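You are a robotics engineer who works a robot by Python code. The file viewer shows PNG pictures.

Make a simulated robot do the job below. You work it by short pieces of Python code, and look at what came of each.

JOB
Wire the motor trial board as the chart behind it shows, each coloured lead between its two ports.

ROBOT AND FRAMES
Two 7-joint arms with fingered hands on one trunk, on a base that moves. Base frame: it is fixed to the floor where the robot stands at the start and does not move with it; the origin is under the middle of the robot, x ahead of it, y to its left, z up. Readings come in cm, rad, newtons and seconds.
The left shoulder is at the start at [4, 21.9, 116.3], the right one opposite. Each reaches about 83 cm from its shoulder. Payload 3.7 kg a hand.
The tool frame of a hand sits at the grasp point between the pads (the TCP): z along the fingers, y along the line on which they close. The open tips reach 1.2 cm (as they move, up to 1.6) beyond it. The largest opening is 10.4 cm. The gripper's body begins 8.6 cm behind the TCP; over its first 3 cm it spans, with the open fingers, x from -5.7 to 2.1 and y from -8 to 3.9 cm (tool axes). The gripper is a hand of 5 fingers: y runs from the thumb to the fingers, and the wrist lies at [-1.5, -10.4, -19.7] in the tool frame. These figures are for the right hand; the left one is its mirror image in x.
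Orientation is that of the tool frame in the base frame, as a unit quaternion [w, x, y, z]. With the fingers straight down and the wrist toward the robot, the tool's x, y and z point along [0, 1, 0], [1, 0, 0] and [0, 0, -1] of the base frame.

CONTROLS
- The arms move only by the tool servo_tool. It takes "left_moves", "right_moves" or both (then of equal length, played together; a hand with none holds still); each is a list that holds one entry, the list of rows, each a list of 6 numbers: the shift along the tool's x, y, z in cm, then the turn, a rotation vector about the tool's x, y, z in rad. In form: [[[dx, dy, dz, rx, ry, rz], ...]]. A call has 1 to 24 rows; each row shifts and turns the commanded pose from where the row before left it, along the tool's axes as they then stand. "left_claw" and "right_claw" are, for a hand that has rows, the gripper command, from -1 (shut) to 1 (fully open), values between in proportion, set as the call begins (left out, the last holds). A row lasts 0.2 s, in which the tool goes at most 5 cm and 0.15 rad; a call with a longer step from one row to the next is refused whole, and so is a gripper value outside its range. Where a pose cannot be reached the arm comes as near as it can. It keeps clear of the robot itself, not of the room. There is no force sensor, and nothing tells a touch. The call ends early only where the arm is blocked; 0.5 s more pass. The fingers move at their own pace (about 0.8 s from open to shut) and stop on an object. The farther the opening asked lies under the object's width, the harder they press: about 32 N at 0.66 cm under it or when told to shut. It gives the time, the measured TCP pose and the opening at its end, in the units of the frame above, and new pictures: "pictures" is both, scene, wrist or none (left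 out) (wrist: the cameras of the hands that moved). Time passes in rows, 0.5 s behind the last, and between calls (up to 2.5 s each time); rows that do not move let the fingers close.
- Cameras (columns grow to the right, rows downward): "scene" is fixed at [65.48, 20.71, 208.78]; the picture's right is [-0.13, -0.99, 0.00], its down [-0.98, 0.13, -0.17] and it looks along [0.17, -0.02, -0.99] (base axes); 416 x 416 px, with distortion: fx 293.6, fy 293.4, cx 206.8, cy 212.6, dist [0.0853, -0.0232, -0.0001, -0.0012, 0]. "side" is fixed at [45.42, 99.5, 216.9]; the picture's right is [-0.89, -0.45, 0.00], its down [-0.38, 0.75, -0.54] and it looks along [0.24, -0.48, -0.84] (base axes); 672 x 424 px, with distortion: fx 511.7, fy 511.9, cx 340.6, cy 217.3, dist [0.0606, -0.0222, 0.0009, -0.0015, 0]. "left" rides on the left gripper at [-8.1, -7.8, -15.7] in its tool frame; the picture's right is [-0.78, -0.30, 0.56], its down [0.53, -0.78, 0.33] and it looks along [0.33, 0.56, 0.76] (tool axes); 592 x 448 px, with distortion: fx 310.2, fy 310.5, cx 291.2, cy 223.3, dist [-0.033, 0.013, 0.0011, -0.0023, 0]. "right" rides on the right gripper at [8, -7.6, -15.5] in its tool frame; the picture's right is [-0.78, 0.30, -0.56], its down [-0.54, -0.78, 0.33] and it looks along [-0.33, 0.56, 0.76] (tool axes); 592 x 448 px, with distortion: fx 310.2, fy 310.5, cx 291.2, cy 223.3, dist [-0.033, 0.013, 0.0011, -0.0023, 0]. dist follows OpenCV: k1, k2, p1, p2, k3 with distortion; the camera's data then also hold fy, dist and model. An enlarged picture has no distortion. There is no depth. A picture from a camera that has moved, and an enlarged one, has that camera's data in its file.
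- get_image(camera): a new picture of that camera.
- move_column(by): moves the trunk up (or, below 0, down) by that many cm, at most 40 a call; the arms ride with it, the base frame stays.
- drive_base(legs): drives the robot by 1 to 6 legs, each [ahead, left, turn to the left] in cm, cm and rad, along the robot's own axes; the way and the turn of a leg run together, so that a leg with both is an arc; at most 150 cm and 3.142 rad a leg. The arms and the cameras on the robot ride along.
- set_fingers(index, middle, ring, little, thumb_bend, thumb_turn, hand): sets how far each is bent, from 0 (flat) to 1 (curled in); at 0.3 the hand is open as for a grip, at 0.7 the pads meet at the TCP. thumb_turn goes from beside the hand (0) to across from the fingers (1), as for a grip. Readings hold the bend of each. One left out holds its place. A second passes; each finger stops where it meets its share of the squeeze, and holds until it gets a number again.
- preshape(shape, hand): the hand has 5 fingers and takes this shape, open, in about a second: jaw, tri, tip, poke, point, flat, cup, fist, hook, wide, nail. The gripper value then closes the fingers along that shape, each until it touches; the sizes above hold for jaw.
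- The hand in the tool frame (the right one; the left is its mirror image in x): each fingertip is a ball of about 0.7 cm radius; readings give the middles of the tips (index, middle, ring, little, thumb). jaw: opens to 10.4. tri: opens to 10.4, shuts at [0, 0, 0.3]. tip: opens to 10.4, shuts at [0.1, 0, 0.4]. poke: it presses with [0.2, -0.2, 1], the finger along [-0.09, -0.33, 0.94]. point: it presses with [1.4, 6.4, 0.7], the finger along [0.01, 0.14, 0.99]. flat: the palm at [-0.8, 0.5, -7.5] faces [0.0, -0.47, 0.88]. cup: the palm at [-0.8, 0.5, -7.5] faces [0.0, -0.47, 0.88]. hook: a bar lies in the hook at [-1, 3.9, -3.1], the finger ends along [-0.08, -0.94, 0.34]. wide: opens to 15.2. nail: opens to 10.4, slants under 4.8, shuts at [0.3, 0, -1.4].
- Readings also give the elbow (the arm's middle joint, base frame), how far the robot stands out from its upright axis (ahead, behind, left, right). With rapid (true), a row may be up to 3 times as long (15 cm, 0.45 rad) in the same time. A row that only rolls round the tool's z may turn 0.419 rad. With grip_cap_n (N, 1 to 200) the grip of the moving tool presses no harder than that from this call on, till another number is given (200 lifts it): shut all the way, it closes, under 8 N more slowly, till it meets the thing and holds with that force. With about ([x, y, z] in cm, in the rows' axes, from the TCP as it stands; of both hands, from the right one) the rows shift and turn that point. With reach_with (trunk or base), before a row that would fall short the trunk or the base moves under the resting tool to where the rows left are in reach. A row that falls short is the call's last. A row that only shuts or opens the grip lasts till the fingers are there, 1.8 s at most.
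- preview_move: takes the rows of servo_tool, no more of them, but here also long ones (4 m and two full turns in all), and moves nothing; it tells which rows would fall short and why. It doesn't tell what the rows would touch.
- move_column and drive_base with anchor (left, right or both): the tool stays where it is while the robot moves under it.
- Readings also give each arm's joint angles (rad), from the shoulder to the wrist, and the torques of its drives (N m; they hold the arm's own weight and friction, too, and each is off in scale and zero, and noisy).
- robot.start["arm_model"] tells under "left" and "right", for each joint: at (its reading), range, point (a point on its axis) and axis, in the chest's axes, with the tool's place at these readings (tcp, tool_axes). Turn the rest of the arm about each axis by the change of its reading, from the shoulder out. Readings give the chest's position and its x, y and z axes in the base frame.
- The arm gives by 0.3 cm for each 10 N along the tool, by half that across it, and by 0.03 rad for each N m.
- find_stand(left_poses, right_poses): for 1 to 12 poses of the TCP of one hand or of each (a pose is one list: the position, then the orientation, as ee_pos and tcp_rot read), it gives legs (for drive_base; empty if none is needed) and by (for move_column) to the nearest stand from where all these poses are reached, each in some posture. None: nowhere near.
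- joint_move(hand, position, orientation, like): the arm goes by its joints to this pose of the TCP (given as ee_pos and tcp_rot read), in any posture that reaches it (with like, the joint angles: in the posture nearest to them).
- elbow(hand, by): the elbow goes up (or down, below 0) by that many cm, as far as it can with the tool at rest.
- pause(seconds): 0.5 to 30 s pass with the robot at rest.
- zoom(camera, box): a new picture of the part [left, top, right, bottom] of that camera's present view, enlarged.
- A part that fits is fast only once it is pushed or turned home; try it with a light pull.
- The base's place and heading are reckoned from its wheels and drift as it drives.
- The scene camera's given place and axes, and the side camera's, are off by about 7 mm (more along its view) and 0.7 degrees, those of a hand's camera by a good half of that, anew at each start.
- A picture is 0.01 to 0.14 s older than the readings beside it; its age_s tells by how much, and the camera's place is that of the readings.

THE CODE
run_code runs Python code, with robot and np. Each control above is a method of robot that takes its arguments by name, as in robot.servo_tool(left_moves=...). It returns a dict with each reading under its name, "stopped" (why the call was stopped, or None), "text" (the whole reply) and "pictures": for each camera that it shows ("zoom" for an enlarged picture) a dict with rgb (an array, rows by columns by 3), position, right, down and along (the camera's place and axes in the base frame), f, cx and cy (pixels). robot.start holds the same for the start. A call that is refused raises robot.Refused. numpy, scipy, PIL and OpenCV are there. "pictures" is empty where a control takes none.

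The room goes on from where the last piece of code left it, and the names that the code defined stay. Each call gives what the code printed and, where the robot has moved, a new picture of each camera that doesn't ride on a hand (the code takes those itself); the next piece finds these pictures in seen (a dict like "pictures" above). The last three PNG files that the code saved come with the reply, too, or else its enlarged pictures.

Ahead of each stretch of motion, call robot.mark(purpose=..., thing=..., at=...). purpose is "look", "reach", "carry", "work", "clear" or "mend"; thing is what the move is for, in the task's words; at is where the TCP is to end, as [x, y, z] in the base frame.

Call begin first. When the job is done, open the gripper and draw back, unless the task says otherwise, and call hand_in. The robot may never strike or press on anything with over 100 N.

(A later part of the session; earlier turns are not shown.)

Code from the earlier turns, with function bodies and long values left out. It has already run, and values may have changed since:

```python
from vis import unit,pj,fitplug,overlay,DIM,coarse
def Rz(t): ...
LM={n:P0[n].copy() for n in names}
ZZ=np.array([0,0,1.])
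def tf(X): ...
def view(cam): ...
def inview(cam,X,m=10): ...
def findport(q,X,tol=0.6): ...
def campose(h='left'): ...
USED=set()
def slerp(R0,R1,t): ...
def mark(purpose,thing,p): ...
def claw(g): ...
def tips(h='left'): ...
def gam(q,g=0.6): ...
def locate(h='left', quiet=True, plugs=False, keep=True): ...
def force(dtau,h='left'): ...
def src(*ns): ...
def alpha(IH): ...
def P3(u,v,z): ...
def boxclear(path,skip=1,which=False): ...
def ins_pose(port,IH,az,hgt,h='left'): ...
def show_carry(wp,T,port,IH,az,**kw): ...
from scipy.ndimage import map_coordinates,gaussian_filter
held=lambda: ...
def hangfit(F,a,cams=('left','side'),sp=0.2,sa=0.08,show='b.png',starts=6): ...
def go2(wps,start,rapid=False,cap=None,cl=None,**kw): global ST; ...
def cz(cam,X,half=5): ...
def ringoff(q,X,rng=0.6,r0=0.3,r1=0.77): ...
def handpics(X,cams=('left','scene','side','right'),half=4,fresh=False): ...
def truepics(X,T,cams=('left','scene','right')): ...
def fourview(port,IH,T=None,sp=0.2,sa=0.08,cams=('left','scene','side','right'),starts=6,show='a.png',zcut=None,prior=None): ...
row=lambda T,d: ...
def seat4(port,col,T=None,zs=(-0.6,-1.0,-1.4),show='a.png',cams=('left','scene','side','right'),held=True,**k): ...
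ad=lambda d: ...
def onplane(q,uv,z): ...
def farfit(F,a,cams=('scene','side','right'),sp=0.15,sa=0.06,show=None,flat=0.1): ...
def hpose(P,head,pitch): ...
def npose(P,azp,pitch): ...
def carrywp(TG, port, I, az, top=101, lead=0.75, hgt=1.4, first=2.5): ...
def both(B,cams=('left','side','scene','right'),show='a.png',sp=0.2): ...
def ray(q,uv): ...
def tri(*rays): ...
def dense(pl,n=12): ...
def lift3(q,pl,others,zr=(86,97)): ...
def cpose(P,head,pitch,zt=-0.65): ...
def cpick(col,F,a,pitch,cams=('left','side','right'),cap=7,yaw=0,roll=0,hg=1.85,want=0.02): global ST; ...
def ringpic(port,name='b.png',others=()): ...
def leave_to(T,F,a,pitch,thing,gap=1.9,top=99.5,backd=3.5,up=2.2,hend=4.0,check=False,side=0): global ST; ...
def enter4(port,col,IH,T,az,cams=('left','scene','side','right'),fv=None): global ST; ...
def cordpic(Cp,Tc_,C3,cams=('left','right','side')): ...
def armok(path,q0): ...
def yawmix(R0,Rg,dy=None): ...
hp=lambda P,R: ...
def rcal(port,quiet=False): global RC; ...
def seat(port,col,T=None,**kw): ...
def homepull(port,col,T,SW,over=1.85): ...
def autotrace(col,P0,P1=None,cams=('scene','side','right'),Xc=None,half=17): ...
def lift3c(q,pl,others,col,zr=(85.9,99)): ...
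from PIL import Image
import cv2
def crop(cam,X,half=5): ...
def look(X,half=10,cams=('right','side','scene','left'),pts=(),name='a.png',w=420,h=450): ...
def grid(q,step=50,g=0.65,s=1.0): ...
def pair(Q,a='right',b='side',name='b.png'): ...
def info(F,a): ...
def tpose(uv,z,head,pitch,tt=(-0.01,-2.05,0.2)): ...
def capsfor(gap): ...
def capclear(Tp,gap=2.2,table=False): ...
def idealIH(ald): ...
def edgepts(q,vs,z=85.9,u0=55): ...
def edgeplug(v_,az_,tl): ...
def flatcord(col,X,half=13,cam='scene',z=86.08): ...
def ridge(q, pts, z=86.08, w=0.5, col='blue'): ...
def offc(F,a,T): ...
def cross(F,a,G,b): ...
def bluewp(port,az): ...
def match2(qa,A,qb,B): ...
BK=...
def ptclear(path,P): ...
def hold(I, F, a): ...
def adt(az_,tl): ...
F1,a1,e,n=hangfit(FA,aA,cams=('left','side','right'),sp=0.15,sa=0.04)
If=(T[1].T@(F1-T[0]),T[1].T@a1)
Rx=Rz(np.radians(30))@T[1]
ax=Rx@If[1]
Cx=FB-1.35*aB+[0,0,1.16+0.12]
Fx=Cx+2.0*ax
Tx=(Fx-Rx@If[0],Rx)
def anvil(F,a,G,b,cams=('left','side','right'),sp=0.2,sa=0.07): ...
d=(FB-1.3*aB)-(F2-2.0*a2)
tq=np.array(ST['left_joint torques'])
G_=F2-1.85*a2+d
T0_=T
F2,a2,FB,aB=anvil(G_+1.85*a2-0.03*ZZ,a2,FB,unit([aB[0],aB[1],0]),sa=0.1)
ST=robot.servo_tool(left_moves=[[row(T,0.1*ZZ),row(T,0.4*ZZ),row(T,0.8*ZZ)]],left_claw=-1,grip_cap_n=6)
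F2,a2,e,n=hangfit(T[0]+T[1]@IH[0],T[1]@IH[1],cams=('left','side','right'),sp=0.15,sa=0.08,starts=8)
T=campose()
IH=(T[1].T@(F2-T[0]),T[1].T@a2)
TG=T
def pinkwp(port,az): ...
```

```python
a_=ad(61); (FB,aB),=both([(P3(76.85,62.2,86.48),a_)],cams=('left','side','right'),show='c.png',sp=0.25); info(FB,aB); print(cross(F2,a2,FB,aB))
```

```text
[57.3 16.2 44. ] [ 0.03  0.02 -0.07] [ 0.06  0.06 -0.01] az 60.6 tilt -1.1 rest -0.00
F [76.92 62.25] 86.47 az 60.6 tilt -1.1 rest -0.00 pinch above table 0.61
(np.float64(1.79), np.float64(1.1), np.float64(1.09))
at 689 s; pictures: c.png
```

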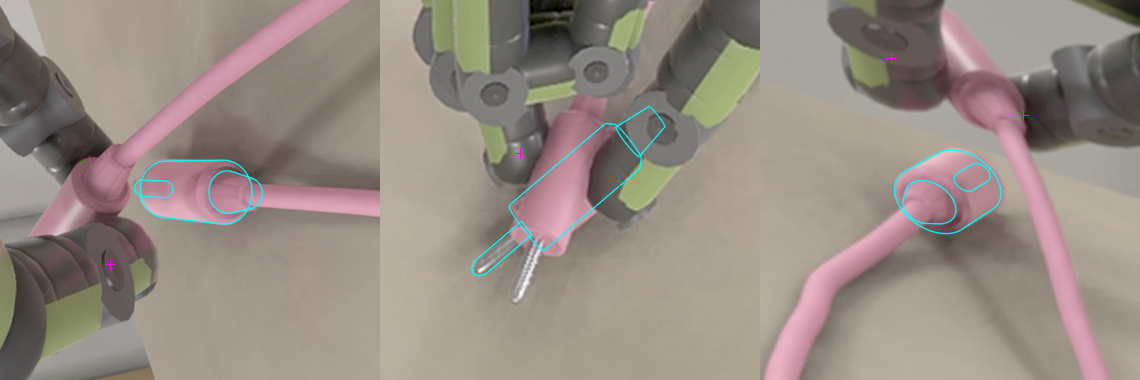

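```python
T=campose(); ah=unit([a2[0],a2[1],0]); d=(FB-1.35*aB)-(F2-2.1*a2); d[2]=-0.97; print(tf(d),d[2])
mark('mend','pink plug: take the pinch again at the right depth',T[0]+d)
ST=robot.servo_tool(left_moves=[[row(T,np.r_[d[:2]*0.9,d[2]*0.6]),row(T,np.r_[0,0,d[2]*0.4])]])
ST=robot.servo_tool(left_moves=[[[0.]*6,row(T,0.15*ZZ)]],left_claw=claw(1.45),grip_cap_n=200); print(tips())
G_=F2-1.85*a2+d; a_=unit(ah-0.03*ZZ)
F3,a3,FB,aB=anvil(G_+1.85*a_-0.05*ZZ,a_,FB,aB,sp=0.25,sa=0.15)
look(F3-1.5*a3,3.5,cams=('right','left','side'),w=520);
```

```text
[-0.131  0.089] -0.97
(array([-0.03,  1.38,  0.46]), array([-0.04, -1.6 ,  0.26]))
hangfit [27.3 47.8 38.1] [-0.02  0.05  0.01] rest 1.06 tips inside of axis 0.18 side 0.00 along -0.11 [0.74 0.23 0.63]
F [76.54 63.14] 87.54 az 78.0 tilt -0.9 rest 1.06 pinch above table 1.66
pinch line off the axis 0.16; index at 1.57, thumb at 2.38 behind the face (array([-0.03,  1.38,  0.46]), array([-0.04, -1.6 ,  0.26]))
[37.7 26.2 27.4] [-0.    0.01 -0.02] [ 0.06 -0.04 -0.07] az 60.2 tilt -2.3 rest -0.08
crossing s on held, t on lying, air (np.float64(2.72), np.float64(1.99), np.float64(-0.06))
at 692 s; pictures: scene, side, b.png, c.png, a.png
```

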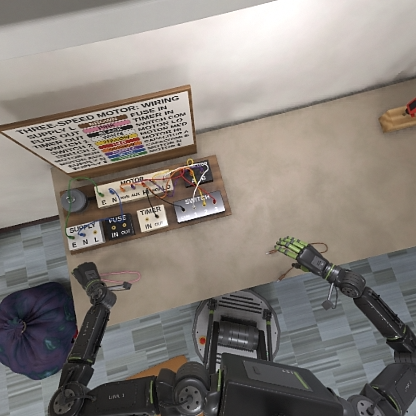

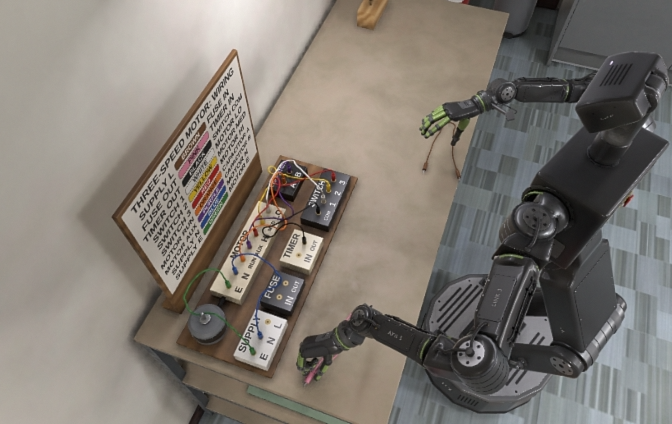

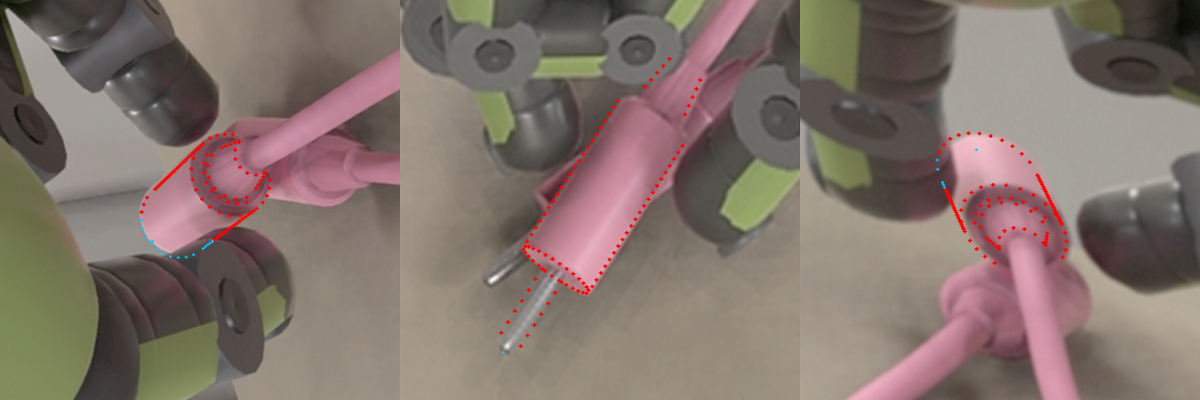

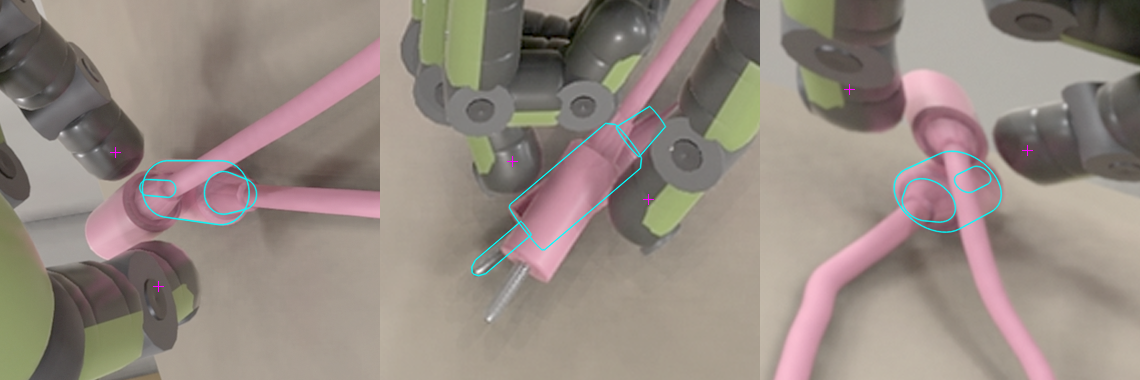

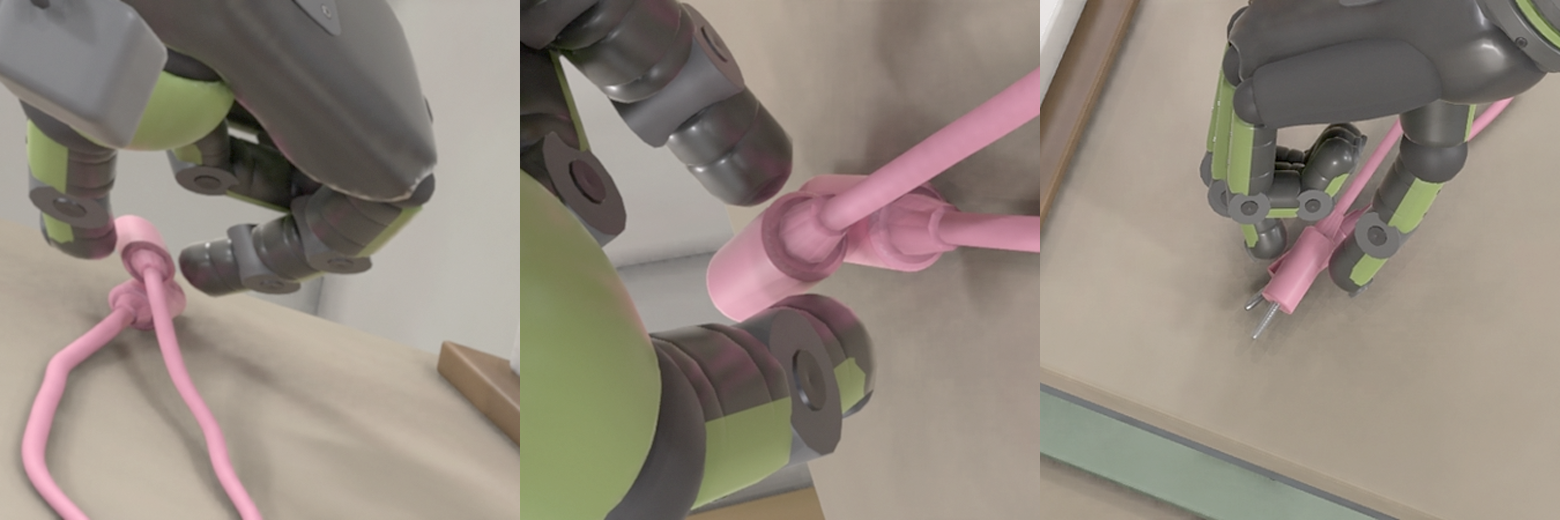

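```python
TG,IH=cpick('pink',F3,a3,47,cams=('left','side','right'),cap=6,yaw=2,hg=1.9,want=0.02)
print(offc(TG[0]+TG[1]@IH[0],TG[1]@IH[1],TG))
for az in (-15,-8,0): show_carry(pinkwp('FO',az),TG,'FO',IH,az,vmax=3.5,wmax=0.125); print('   ',capclear(ins_pose('FO',IH,az,-1.42),1.1),boxclear([ins_pose('FO',IH,az,-1.42)],1,True))
```

```text
go 3 rows; off [-0.13  0.06  0.11] [-0.1  0.   0.3] gap 1.41 q [1.62, 1.99, -2.25, 1.82, 0.09, -0.72, 0.82]
hangfit [38.7 47.1 41.3] [-0.04  0.02 -0.05] rest 1.15 tips inside of axis 0.03 side -0.24 along -0.25 [0.72 0.05 0.69]
shut 0.91 (array([-0.29,  1.1 ,  0.39]), array([ 0.01, -1.08,  0.34]))
inhand2 al 46.1 yaw 1.7 h 1.87 off 0.22 y 0.04 tip [2.38 0.15 2.48] [-0.11  0.1  -0.03] [30.2 44.4 25.1] [-106.9, -103.9, -103.2, -88.3]
pinch line off the axis -0.22; index at 1.92, thumb at 1.81 behind the face
-15 20 e 0.00 [ 1.34  1.53 -1.83  1.86  0.33 -1.12  2.92] mg 0.08 ac 13.3 (3.43, 16, (2, 2)) {'yellow': 20.2, 'red': 17.3, 'purple': 15.0, 'orange': 13.5} every row is in reach
    (1.16, 3, 2) (1.14, 0, (2, 2))
-8 21 e 0.00 [ 1.21  1.47 -1.69  1.84  0.37 -1.27  2.97] mg 0.03 ac 13.2 (3.55, 17, (2, 2)) {'yellow': 19.8, 'red': 17.3, 'purple': 15.0, 'orange': 13.5} every row is in reach
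    (1.16, 3, 2) (1.38, 0, (2, 2))
0 21 e 0.00 [ 0.82  1.39 -1.22  1.81  0.38 -1.44  2.97] mg 0.03 ac 13.2 (3.69, 17, (2, 2)) {'yellow': 19.4, 'red': 16.9, 'purple': 15.0, 'orange': 13.5} every row is in reach
    (1.16, 3, 2) (1.43, 0, (14, 2))
at 694 s; pictures: scene, side, b.png, a.png
```

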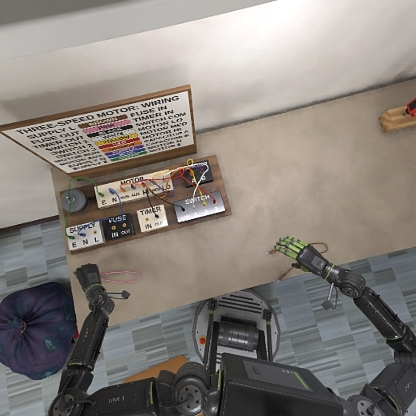

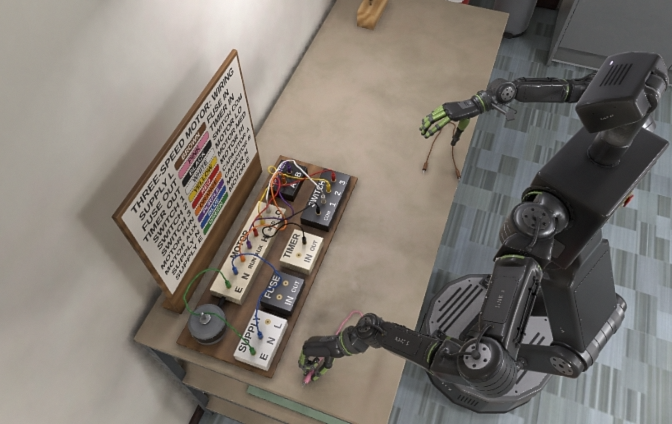

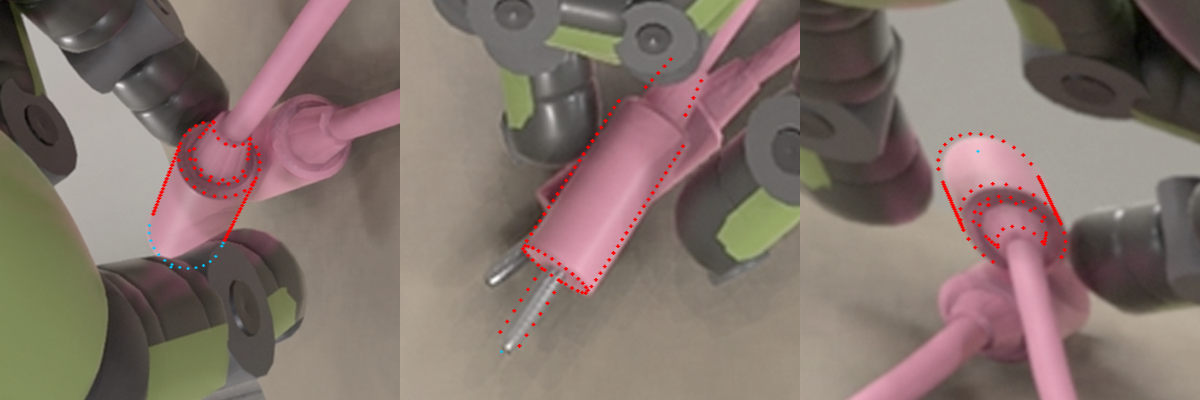

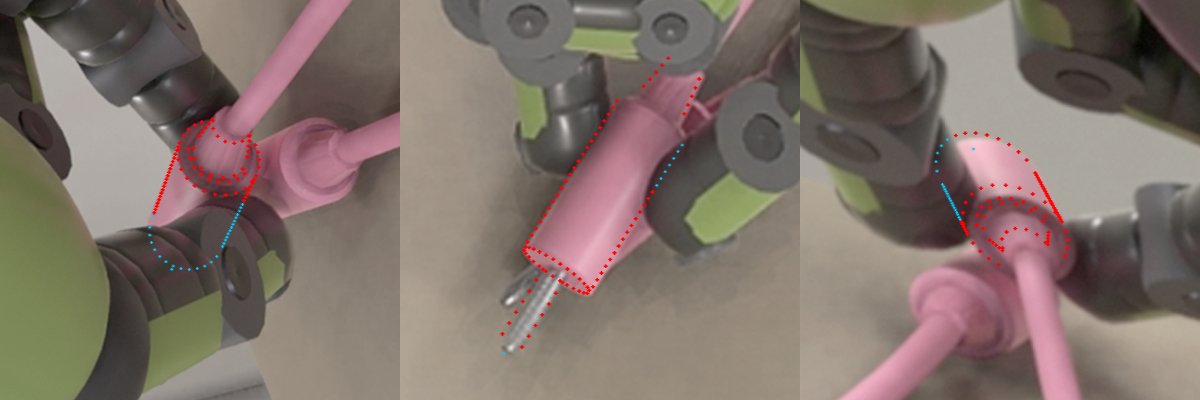

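```python
T=campose(); F3=T[0]+T[1]@IH[0]; a3=T[1]@IH[1]; info(F3,a3); z0=T[0][2]
ST=robot.servo_tool(left_moves=[[[0.]*6,row(T,0.15*ZZ)]],left_claw=claw(1.5),grip_cap_n=200); print(tips())
F3,a3,FB,aB=anvil(F3,a3,FB,aB,sp=0.2,sa=0.1); print(campose()[0][2]-z0)
```

```text
F [76.87 63.15] 87.74 az 78.6 tilt -0.9 rest 1.26 pinch above table 1.87
(array([-0.09,  1.59,  0.36]), array([ 0.01, -1.52,  0.31]))
hangfit [31.2 44.2 42.5] [ 0.   -0.02 -0.01] rest 1.14 tips inside of axis -0.02 side -0.08 along -0.03 [0.77 0.07 0.63]
F [76.89 63.21] 87.79 az 76.4 tilt 3.5 rest 1.14 pinch above table 1.77
pinch line off the axis -0.02; index at 1.80, thumb at 1.97 behind the face (array([-0.09,  1.59,  0.36]), array([ 0.01, -1.52,  0.31]))
[46.4 19.6 28.3] [ 0.05 -0.01 -0.07] [-0.16  0.15  0.01] az 60.2 tilt -2.8 rest -0.06
crossing s on held, t on lying, air (np.float64(1.31), np.float64(0.49), np.float64(0.11))
0.012127242915795478
at 695 s; pictures: scene, side, b.png, c.png
```

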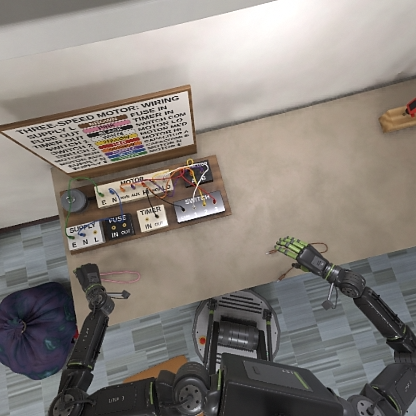

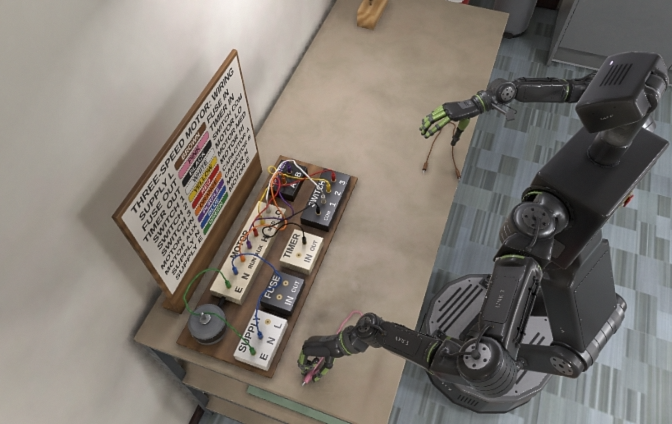

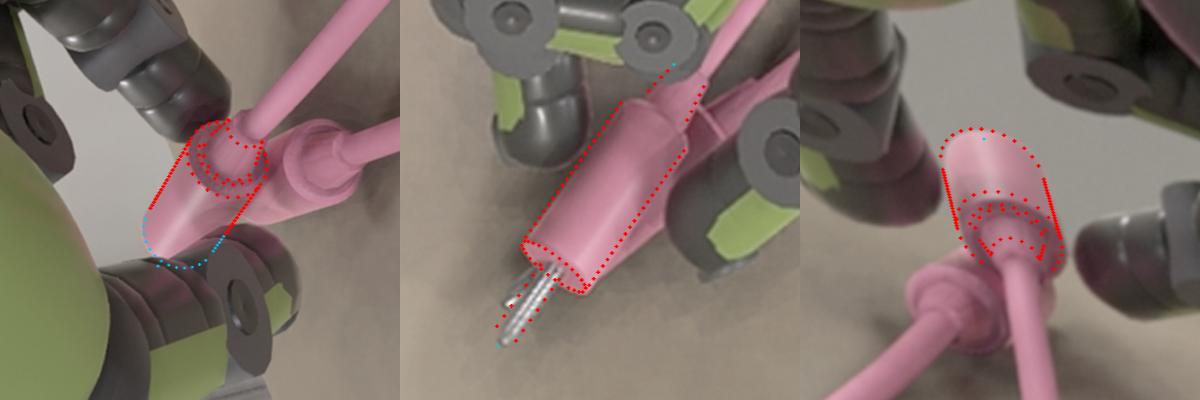

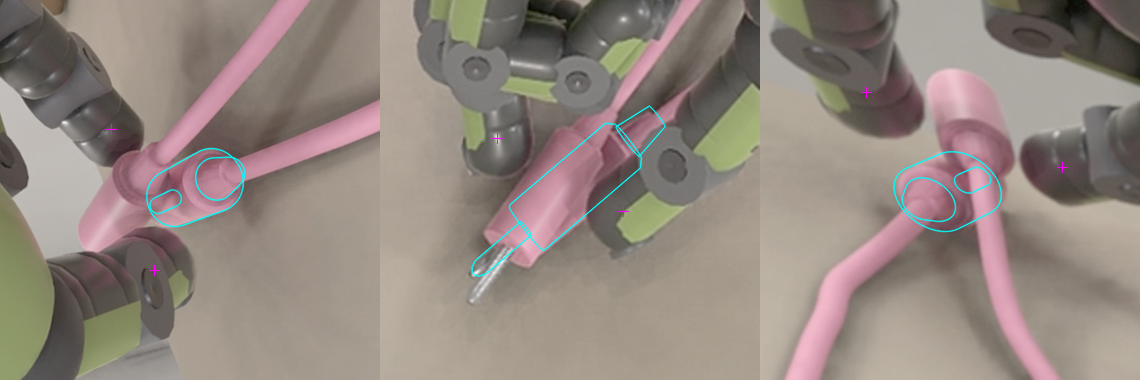

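```python
mark('reach','pink lead, first plug',campose()[0])
ST=robot.servo_tool(left_moves=[[[0.]*6]],left_claw=-1,grip_cap_n=6); print(ST['left_finger_gap'],tips())
for c in ('side','right','left'): view(c)
F2,a2,e,n=hangfit(F3,a3,cams=('left','side','right'),sp=0.15,sa=0.08,starts=8); info(F2,a2); T=campose(); print(offc(F2,a2,T))
IH=(T[1].T@(F2-T[0]),T[1].T@a2); TG=T; print(IH,alpha(IH))
for az in (-12,-6): show_carry(pinkwp('FO',az),TG,'FO',IH,az,vmax=3.5,wmax=0.125); print('   ',capclear(ins_pose('FO',IH,az,-1.42),1.1),boxclear([ins_pose('FO',IH,az,-1.42)],1,True))
```

```text
0.72 (array([-0.1 ,  0.93,  0.39]), array([ 0.04, -1.18,  0.25]))
hangfit [32.5 41.4 21.7] [-0.04  0.   -0.  ] rest 1.13 tips inside of axis 0.09 side -0.01 along -0.01 [0.77 0.02 0.64]
F [76.72 63.23] 87.76 az 79.1 tilt 3.3 rest 1.13 pinch above table 1.76
pinch line off the axis 0.09; index at 1.86, thumb at 1.89 behind the face
(array([1.345, 0.059, 1.592]), array([0.77 , 0.024, 0.638])) 50.36211915065648
-12 21 e 0.00 [ 0.03  1.46 -0.48  1.87  0.21 -1.2   2.94] mg 0.03 ac 13.4 (3.16, 17, (2, 2)) {'yellow': 20.3, 'red': 17.5, 'purple': 15.2, 'orange': 13.7} every row is in reach
    (1.12, 10, 2) (1.04, 0, (2, 2))
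-6 21 e 0.00 [ 0.3   1.42 -0.73  1.86  0.23 -1.34  2.97] mg 0.03 ac 13.3 (3.29, 17, (2, 2)) {'yellow': 20.0, 'red': 17.5, 'purple': 15.2, 'orange': 13.7} every row is in reach
    (1.17, 9, 2) (1.16, 0, (14, 2))
at 696 s; pictures: scene, side, b.png
```

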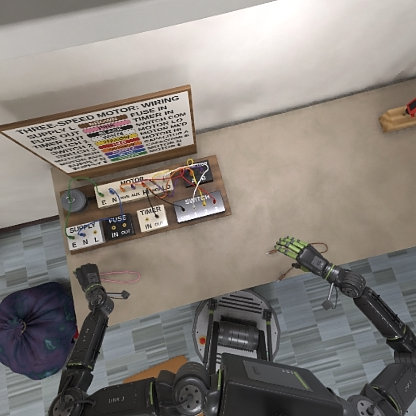

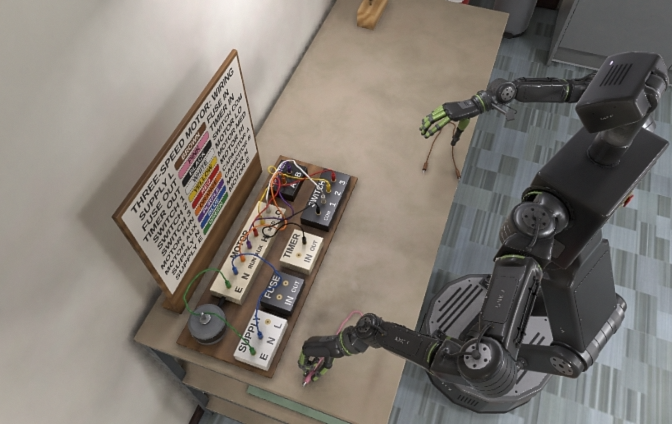

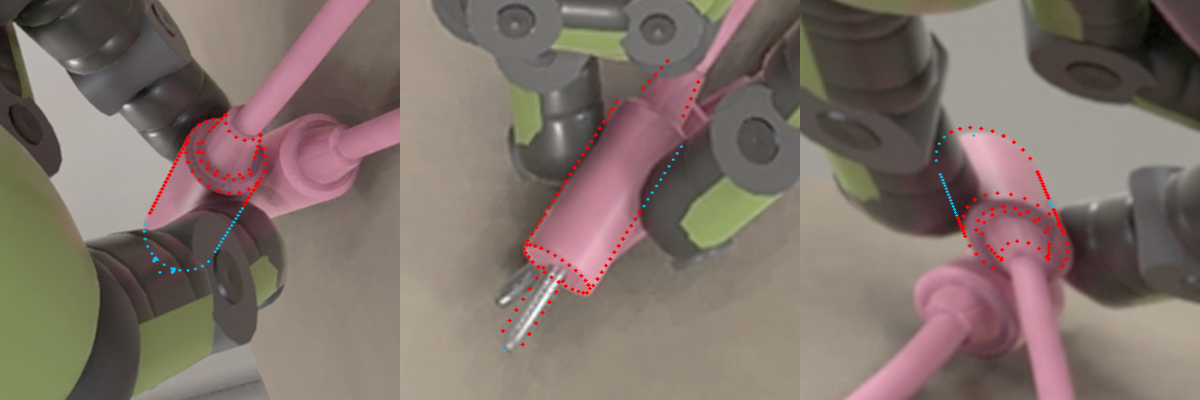

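```python
az=-9; wp=pinkwp('FO',az); assert show_carry(wp,TG,'FO',IH,az,vmax=3.5,wmax=0.13)
mark('carry','pink lead to FUSE OUT',wp[-1][0]); go2(wp,TG,vmax=3.5,wmax=0.13); print(held())
for c in ('scene','side','right','left'): view(c)
look(P3(84,44,90),18,name='c.png')
rcal('TI')
T,IH2,pics=fourview('FO',IH,sp=.25,sa=.12,starts=10)
```

```text
-9 20 e 0.00 [ 0.24  1.45 -0.68  1.87  0.23 -1.27  2.97] mg 0.03 ac 13.4 (3.23, 16, (2, 2)) {'yellow': 20.1, 'red': 17.5, 'purple': 15.2, 'orange': 13.7} every row is in reach
go2 20 rows; off [ 0.14  0.04 -0.03] gap 0.64 clock 704.5 q [-0.17  1.27 -0.12  1.88  0.14 -1.3   2.75] (array([-0.1 ,  0.93,  0.39]), array([ 0.04, -1.18,  0.25]))
True
rcal [('TI', [0.07, 0.06], 0.68)] [-0.22  0.05 -0.25]
locate: no marks
[40.9 45.5 36.  32.8] [-0.04 -0.   -0.02] tip u -0.03 v -0.08 z 0.94 lean u -1.9 v 1.2 [1.46 0.05 1.55] [0.79 0.04 0.61]
at 704 s; pictures: scene, side, c.png, a.png
```

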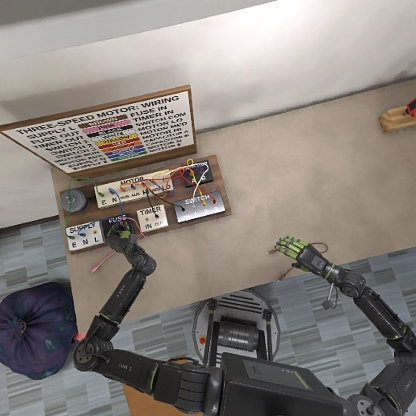

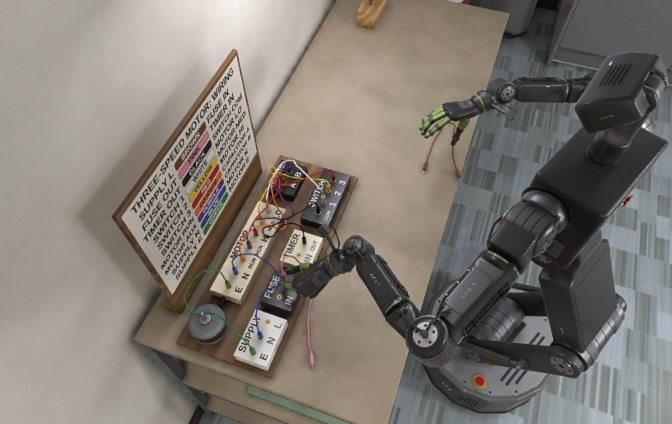

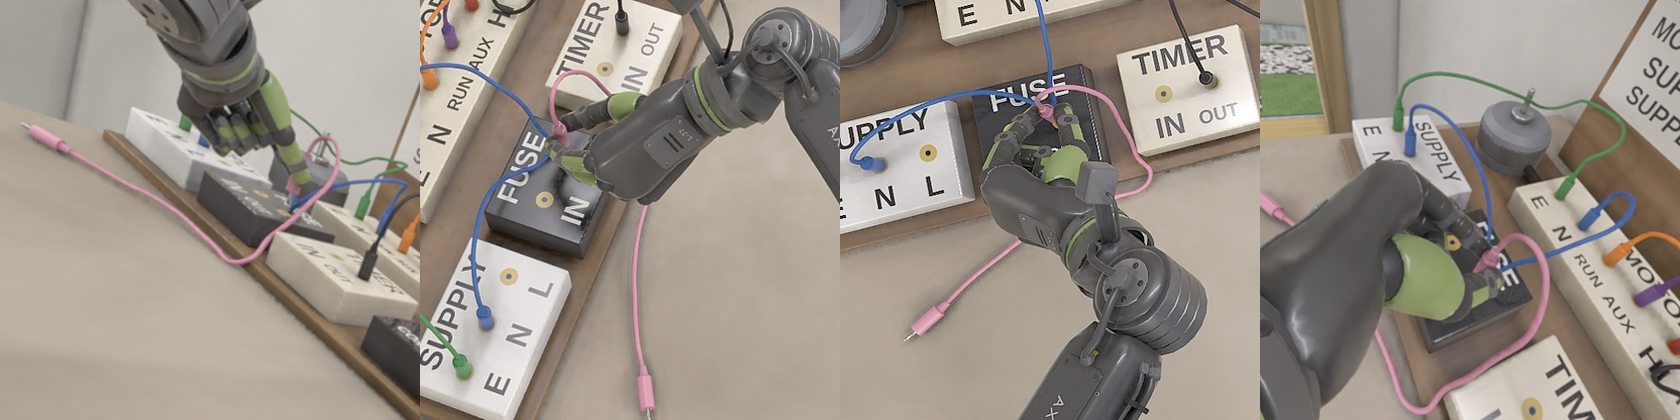

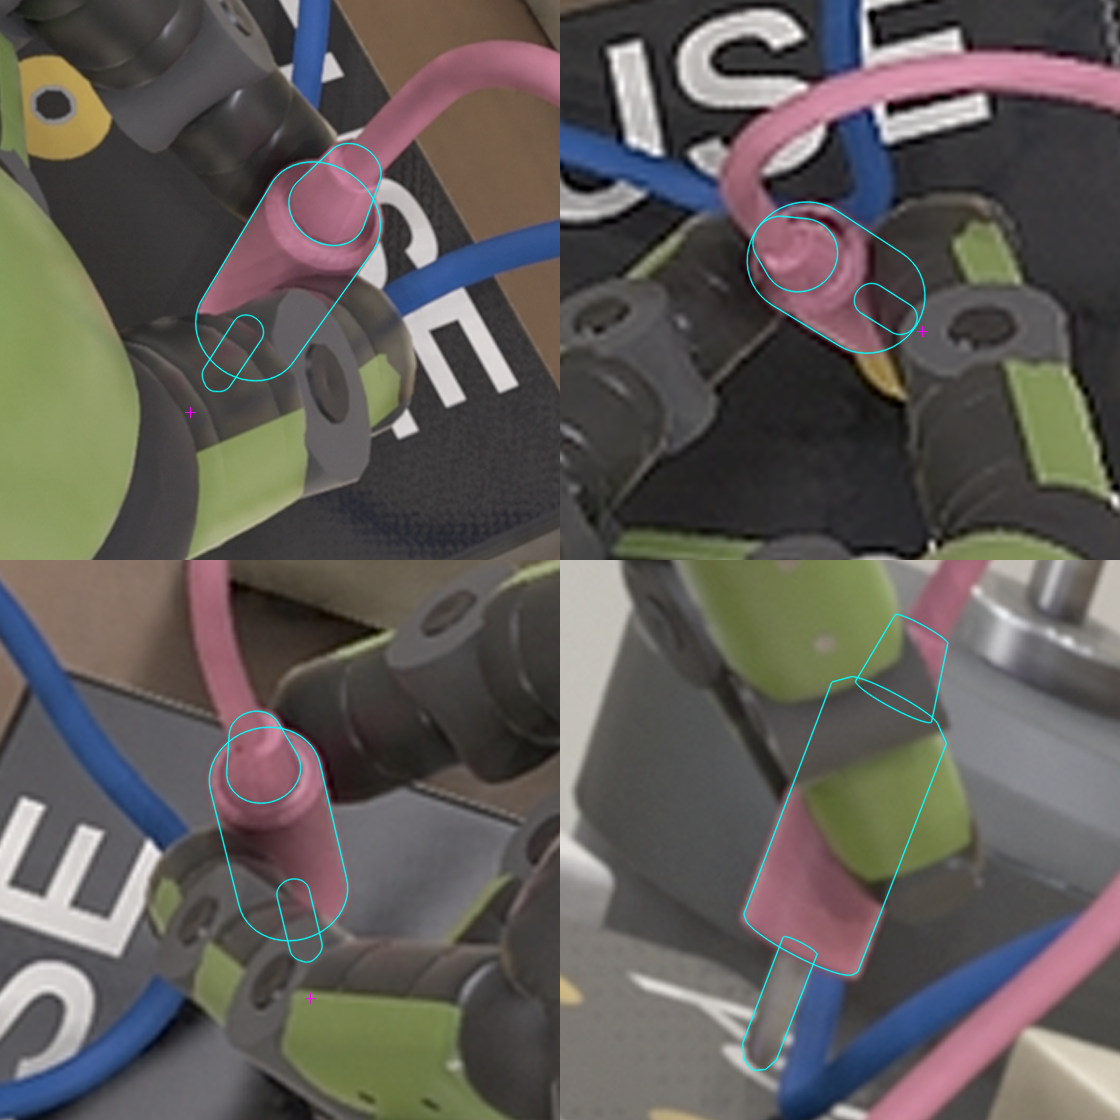

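```python
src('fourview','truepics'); 
ims=[]
for c,k in (('left','FI'),('left','SL'),('left','TI'),('side','FI'),('right','FI')):
    q=cz(c,LM[k],2); im=gam(q,0.6)['rgb'].copy(); th=np.linspace(0,2*np.pi,40); P=LM[k]+0.77*np.c_[np.cos(th),np.sin(th),0*th]
    for uv in pj(q,P): cv2.circle(im,tuple(int(round(x)) for x in uv),1,(255,0,0),-1)
    x,y=pj(q,LM[k][None])[0].round().astype(int); r=int(1.6*q['f']/np.linalg.norm(LM[k]-q['position'])); im=np.pad(im,((300,300),(300,300),(0,0)))
    ims.append(cv2.resize(im[y+300-r:y+300+r,x+300-r:x+300+r],(320,320),interpolation=cv2.INTER_CUBIC)); print(c,k,findport(q,LM[k]) is not None)
Image.fromarray(np.hstack(ims)).save('b.png')
```

```text
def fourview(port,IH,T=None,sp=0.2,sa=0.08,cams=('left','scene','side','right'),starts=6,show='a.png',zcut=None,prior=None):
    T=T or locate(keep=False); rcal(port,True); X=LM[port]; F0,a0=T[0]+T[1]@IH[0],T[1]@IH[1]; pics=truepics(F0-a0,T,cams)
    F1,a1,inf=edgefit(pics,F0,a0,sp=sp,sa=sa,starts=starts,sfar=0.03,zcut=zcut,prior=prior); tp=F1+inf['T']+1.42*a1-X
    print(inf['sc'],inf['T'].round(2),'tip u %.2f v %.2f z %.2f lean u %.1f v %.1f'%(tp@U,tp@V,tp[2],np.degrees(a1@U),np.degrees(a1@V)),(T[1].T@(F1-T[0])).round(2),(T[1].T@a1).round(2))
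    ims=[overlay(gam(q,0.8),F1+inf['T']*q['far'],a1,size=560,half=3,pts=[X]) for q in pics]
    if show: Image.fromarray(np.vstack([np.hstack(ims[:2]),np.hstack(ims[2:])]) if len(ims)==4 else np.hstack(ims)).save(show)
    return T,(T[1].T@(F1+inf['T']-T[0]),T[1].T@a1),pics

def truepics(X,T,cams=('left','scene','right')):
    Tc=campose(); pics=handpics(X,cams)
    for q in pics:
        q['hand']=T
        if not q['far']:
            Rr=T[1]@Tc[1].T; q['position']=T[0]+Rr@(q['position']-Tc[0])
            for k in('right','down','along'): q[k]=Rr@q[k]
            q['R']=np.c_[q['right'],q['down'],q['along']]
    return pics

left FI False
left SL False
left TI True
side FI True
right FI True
at 704 s; pictures: b.png
```

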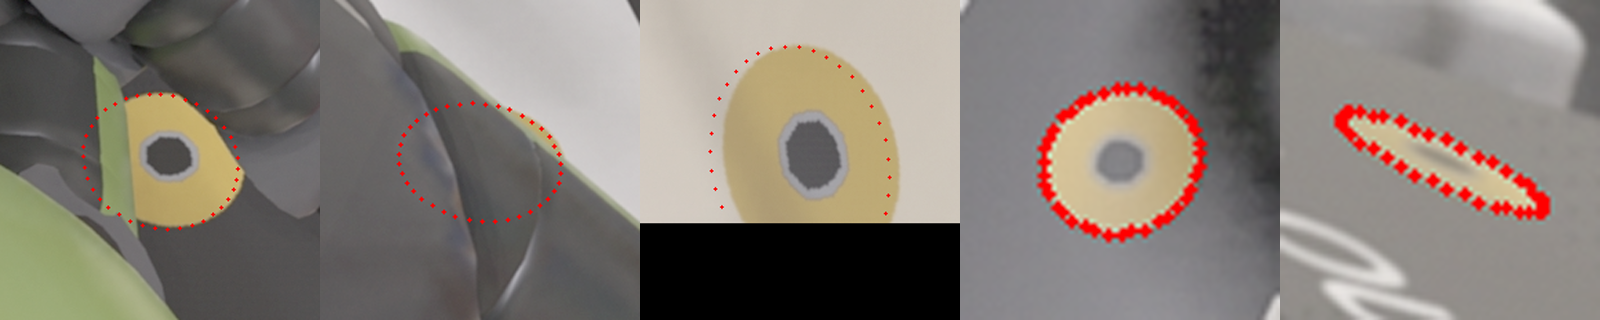

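```python
def holeoff(q,X,rng=0.4):
    G=cv2.GaussianBlur(q['rgb'].astype(np.float32),(0,0),0.8); I=G.mean(2); gold=(G[...,0]-G[...,2])/(I+10); th=np.linspace(0,2*np.pi,24,endpoint=False); c=np.c_[np.cos(th),np.sin(th),0*th]; best=(-1e9,None)
    def s(Im,P): uv=pj(q,P); return map_coordinates(Im,uv[:,::-1].T,order=1,mode='constant',cval=0)
    for dx in np.arange(-rng,rng+.001,0.02):
        for dy in np.arange(-rng,rng+.001,0.02):
            Y=X+[dx,dy,0]; a_,b_=s(I,Y+0.265*c),s(I,Y+0.19*c); sc=np.mean((a_-b_)/(a_+b_+10))+0.5*np.mean(np.clip(s(gold,Y+0.36*c),0,0.6)-np.clip(s(gold,Y+0.265*c),0,0.6))
            if sc>best[0]: best=(sc,np.array([dx,dy,0]))
    return best
if 'locate0' not in globals(): locate0=locate
def locate(h='left',quiet=True,plugs=False,keep=True):
    T_=locate0(h,quiet,plugs,keep); Tc=campose()
    if np.linalg.norm(T_[0]-Tc[0])>1e-6: return T_
    got=[]
    for k in ('FI','FO','SL','TI'):
        if k in USED or np.linalg.norm(LM[k]-Tc[0])>11.5 or np.linalg.norm((LM[k]-Tc[0])[:2])<2.5 or not inview('left',LM[k],6): continue
        sc,d=holeoff(cz('left',LM[k],2),LM[k])
        if sc>0.35: got.append((k,round(sc,2),d))
    if not got: return T_
    w=np.array([1/np.linalg.norm(LM[k]-Tc[0])**2 for k,_,_ in got]); d=(w@np.array([g_[2] for g_ in got]))/w.sum(); print('holes',[(k,s_,d_[:2].round(2)) for k,s_,d_ in got]); return Tc[0]-d,Tc[1]
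T,IH2,pics=fourview('FO',IH2,sp=.15,sa=.06,starts=5,show=None)
T,SW=enter4('FO','pink',IH2,T,az)
```

```text
locate: no marks
holes [('FI', np.float32(0.75), array([0.1 , 0.02])), ('TI', np.float32(0.72), array([0.12, 0.  ]))]
[39.4 46.  35.3 32.4] [ 0.01 -0.02  0.01] tip u 0.01 v -0.05 z 0.91 lean u -1.2 v 1.6 [1.45 0.11 1.64] [0.79 0.04 0.62]
go2 2 rows; off [-0.06  0.26  0.07] gap 0.55 clock 705.3 q [-0.19  1.21 -0.06  1.87  0.11 -1.3   2.7 ] (array([-0.21,  1.03,  0.52]), array([ 0.04, -1.18,  0.25]))
locate: no marks
holes [('FI', np.float32(0.49), array([0.1 , 0.06])), ('TI', np.float32(0.72), array([0.1 , 0.04]))]
[40.5 48.2 33.5 30.8] [0.01 0.   0.02] tip u -0.09 v 0.08 z 0.35 lean u -1.3 v 0.7 [1.42 0.11 1.61] [0.79 0.03 0.62]
(array([-0.21,  1.03,  0.52]), array([ 0.04, -1.18,  0.25])) [-0.4  1.8  2.7]
locate ['SL'] corr [-0.08 -0.   -0.03] sd [0.04 0.07 0.07] res 0.2
[40.7 45.6 35.2 29.2] [ 0.02 -0.01  0.01] tip u 0.01 v 0.04 z -0.41 lean u -0.5 v 0.5 [1.39 0.09 1.61] [0.78 0.02 0.63]
locate ['SL'] corr [ 0.12 -0.01  0.02] sd [0.04 0.07 0.07] res 0.2
seat4 FO pink gap 0.60 lean u -0.3 v 0.8 [41.7 48.2 37.5 26.4] [ 0.03  0.02 -0.02]
force [2.1 2.7 2.7] pinch rel plug: fw -0.13 side -0.07 up 0.15 (array([-0.21,  1.03,  0.52]), array([-0.1 , -1.17,  0.29]))
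at 707 s; pictures: scene, side, b.png, a.png, c.png
```

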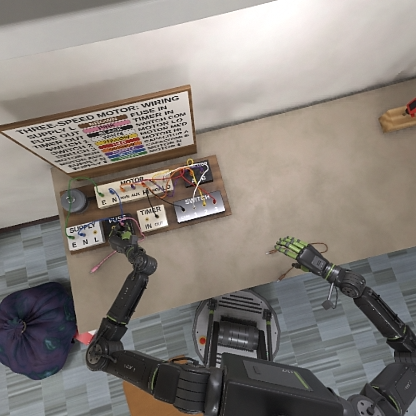

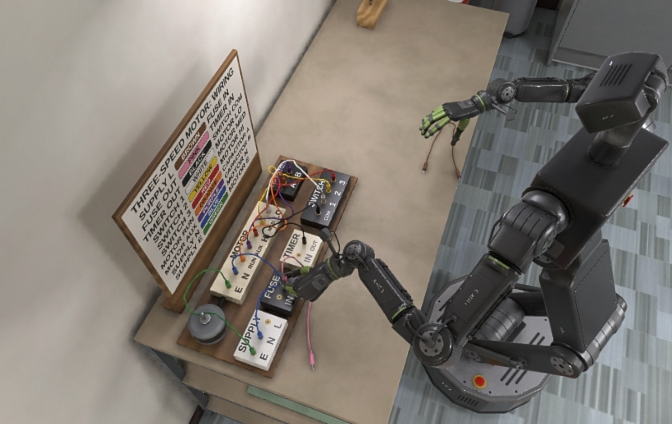

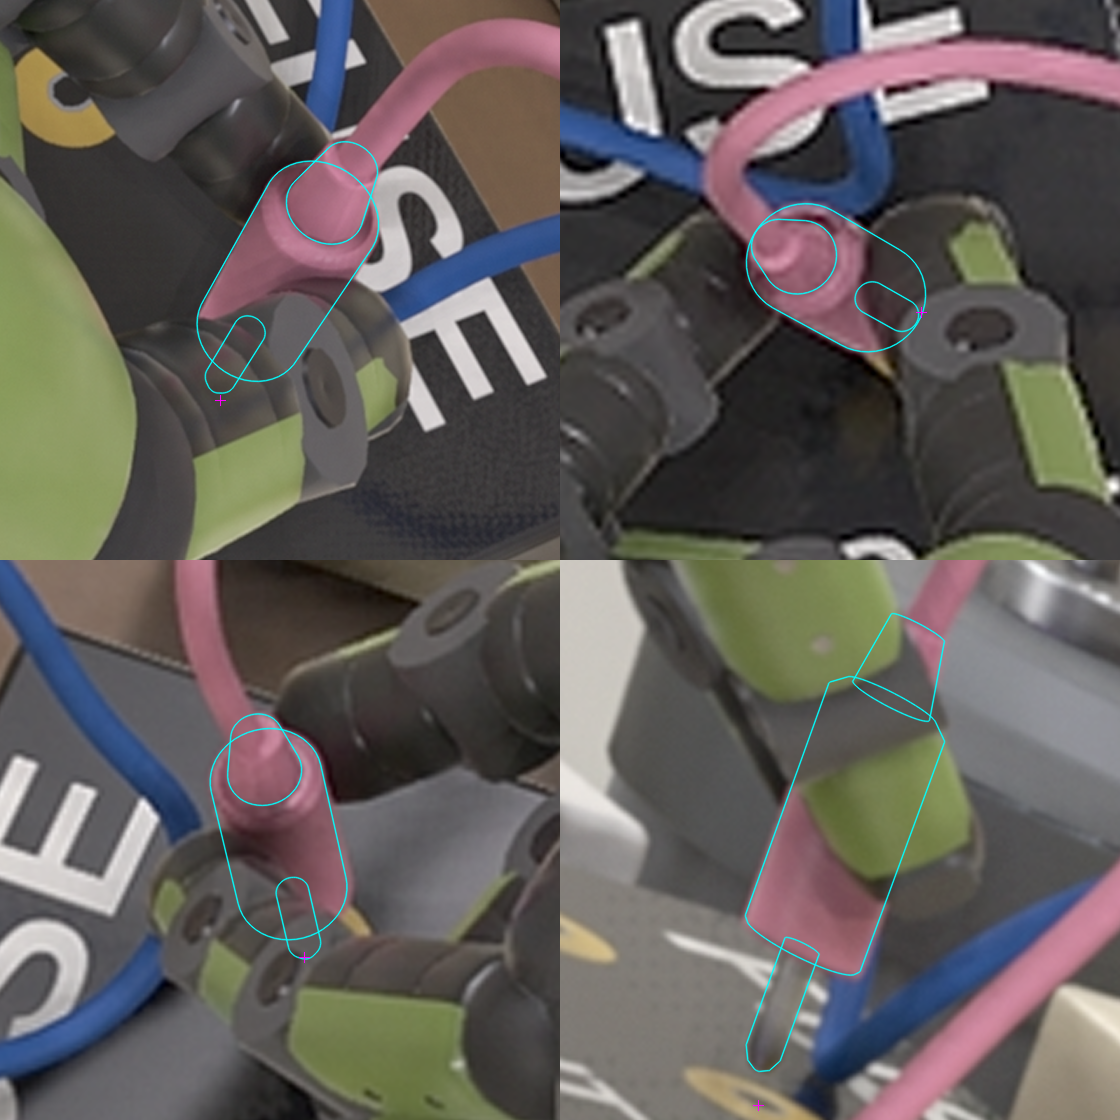

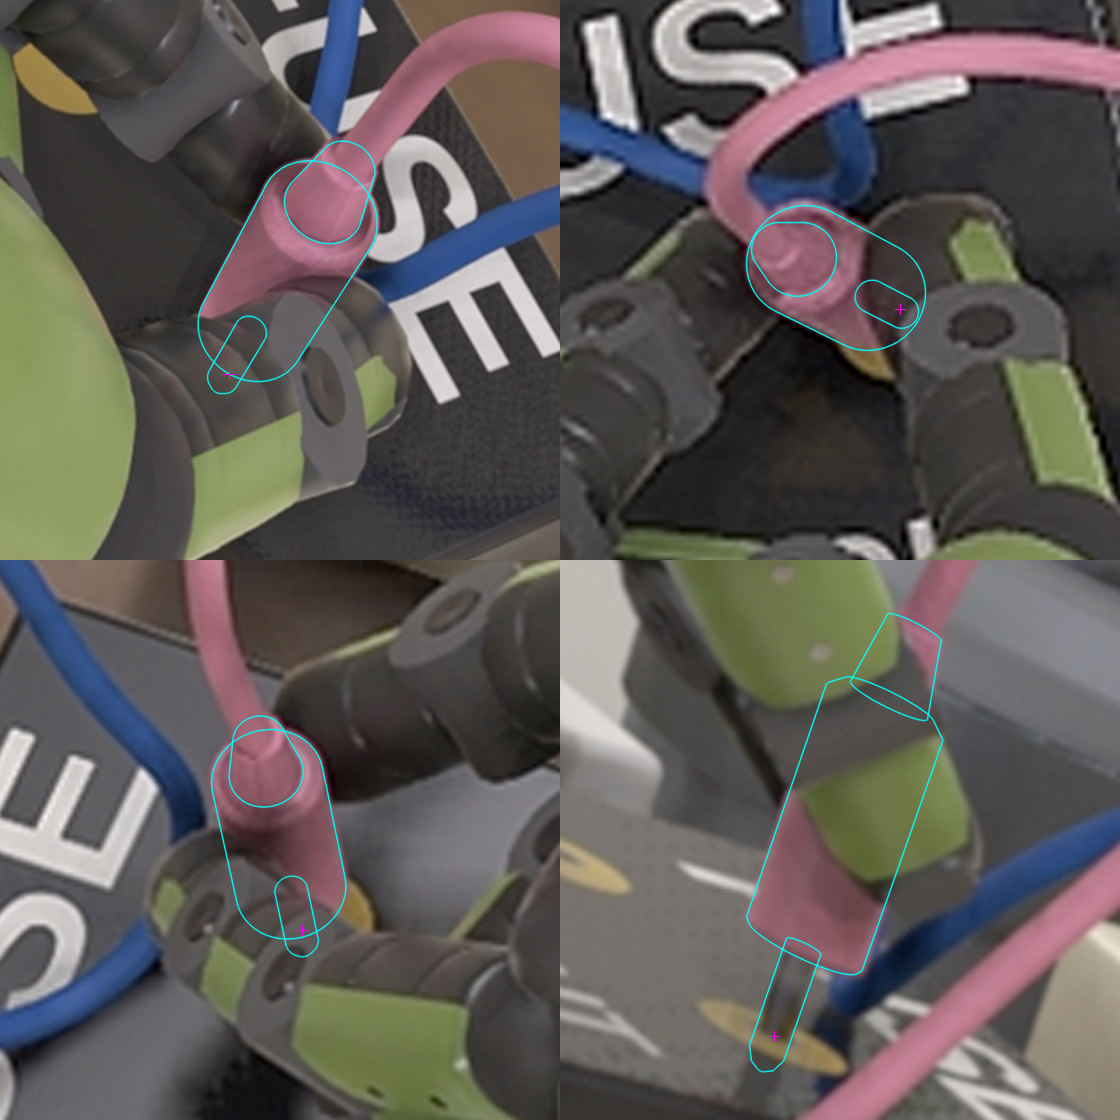

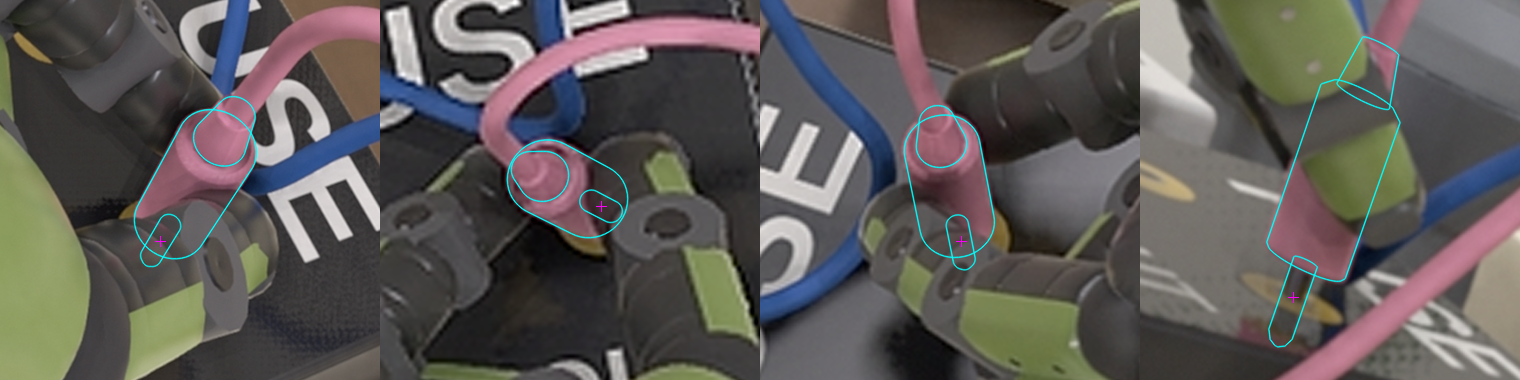

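```python
T=homepull('FO','pink',T,SW); print(tips())
```

```text
locate ['SL'] corr [-0.1   0.01 -0.02] sd [0.04 0.07 0.07] res 0.2
seat4 FO pink gap 0.07 lean u -0.1 v -0.5 [39.7 46.4 36.5 12.5] [ 0.02 -0.   -0.  ]
force [-3.2  0.1 14.6] load 1.20 pinch rel plug: fw -0.07 side -0.18 up -0.15
pull [  1.   -1.3 -19.7]
locate ['SL'] corr [-0.02 -0.07 -0.08] sd [0.04 0.07 0.07] res 0.2
seat4 FO pink gap 0.26 lean u 1.5 v 0.9 [41.6 48.6 33.9 11.2] [ 0.07 -0.    0.01]
Traceback (most recent call last):
  File "code366", line 1, in <module>
    T=homepull('FO','pink',T,SW); print(tips())
  File "code291", line 7, in homepull
    assert SW[0][2]-X[2]<0.2,'came loose'
           ^^^^^^^^^^^^^^^^^
AssertionError: came loose
at 710 s; pictures: scene, side, a.png, b.png
```

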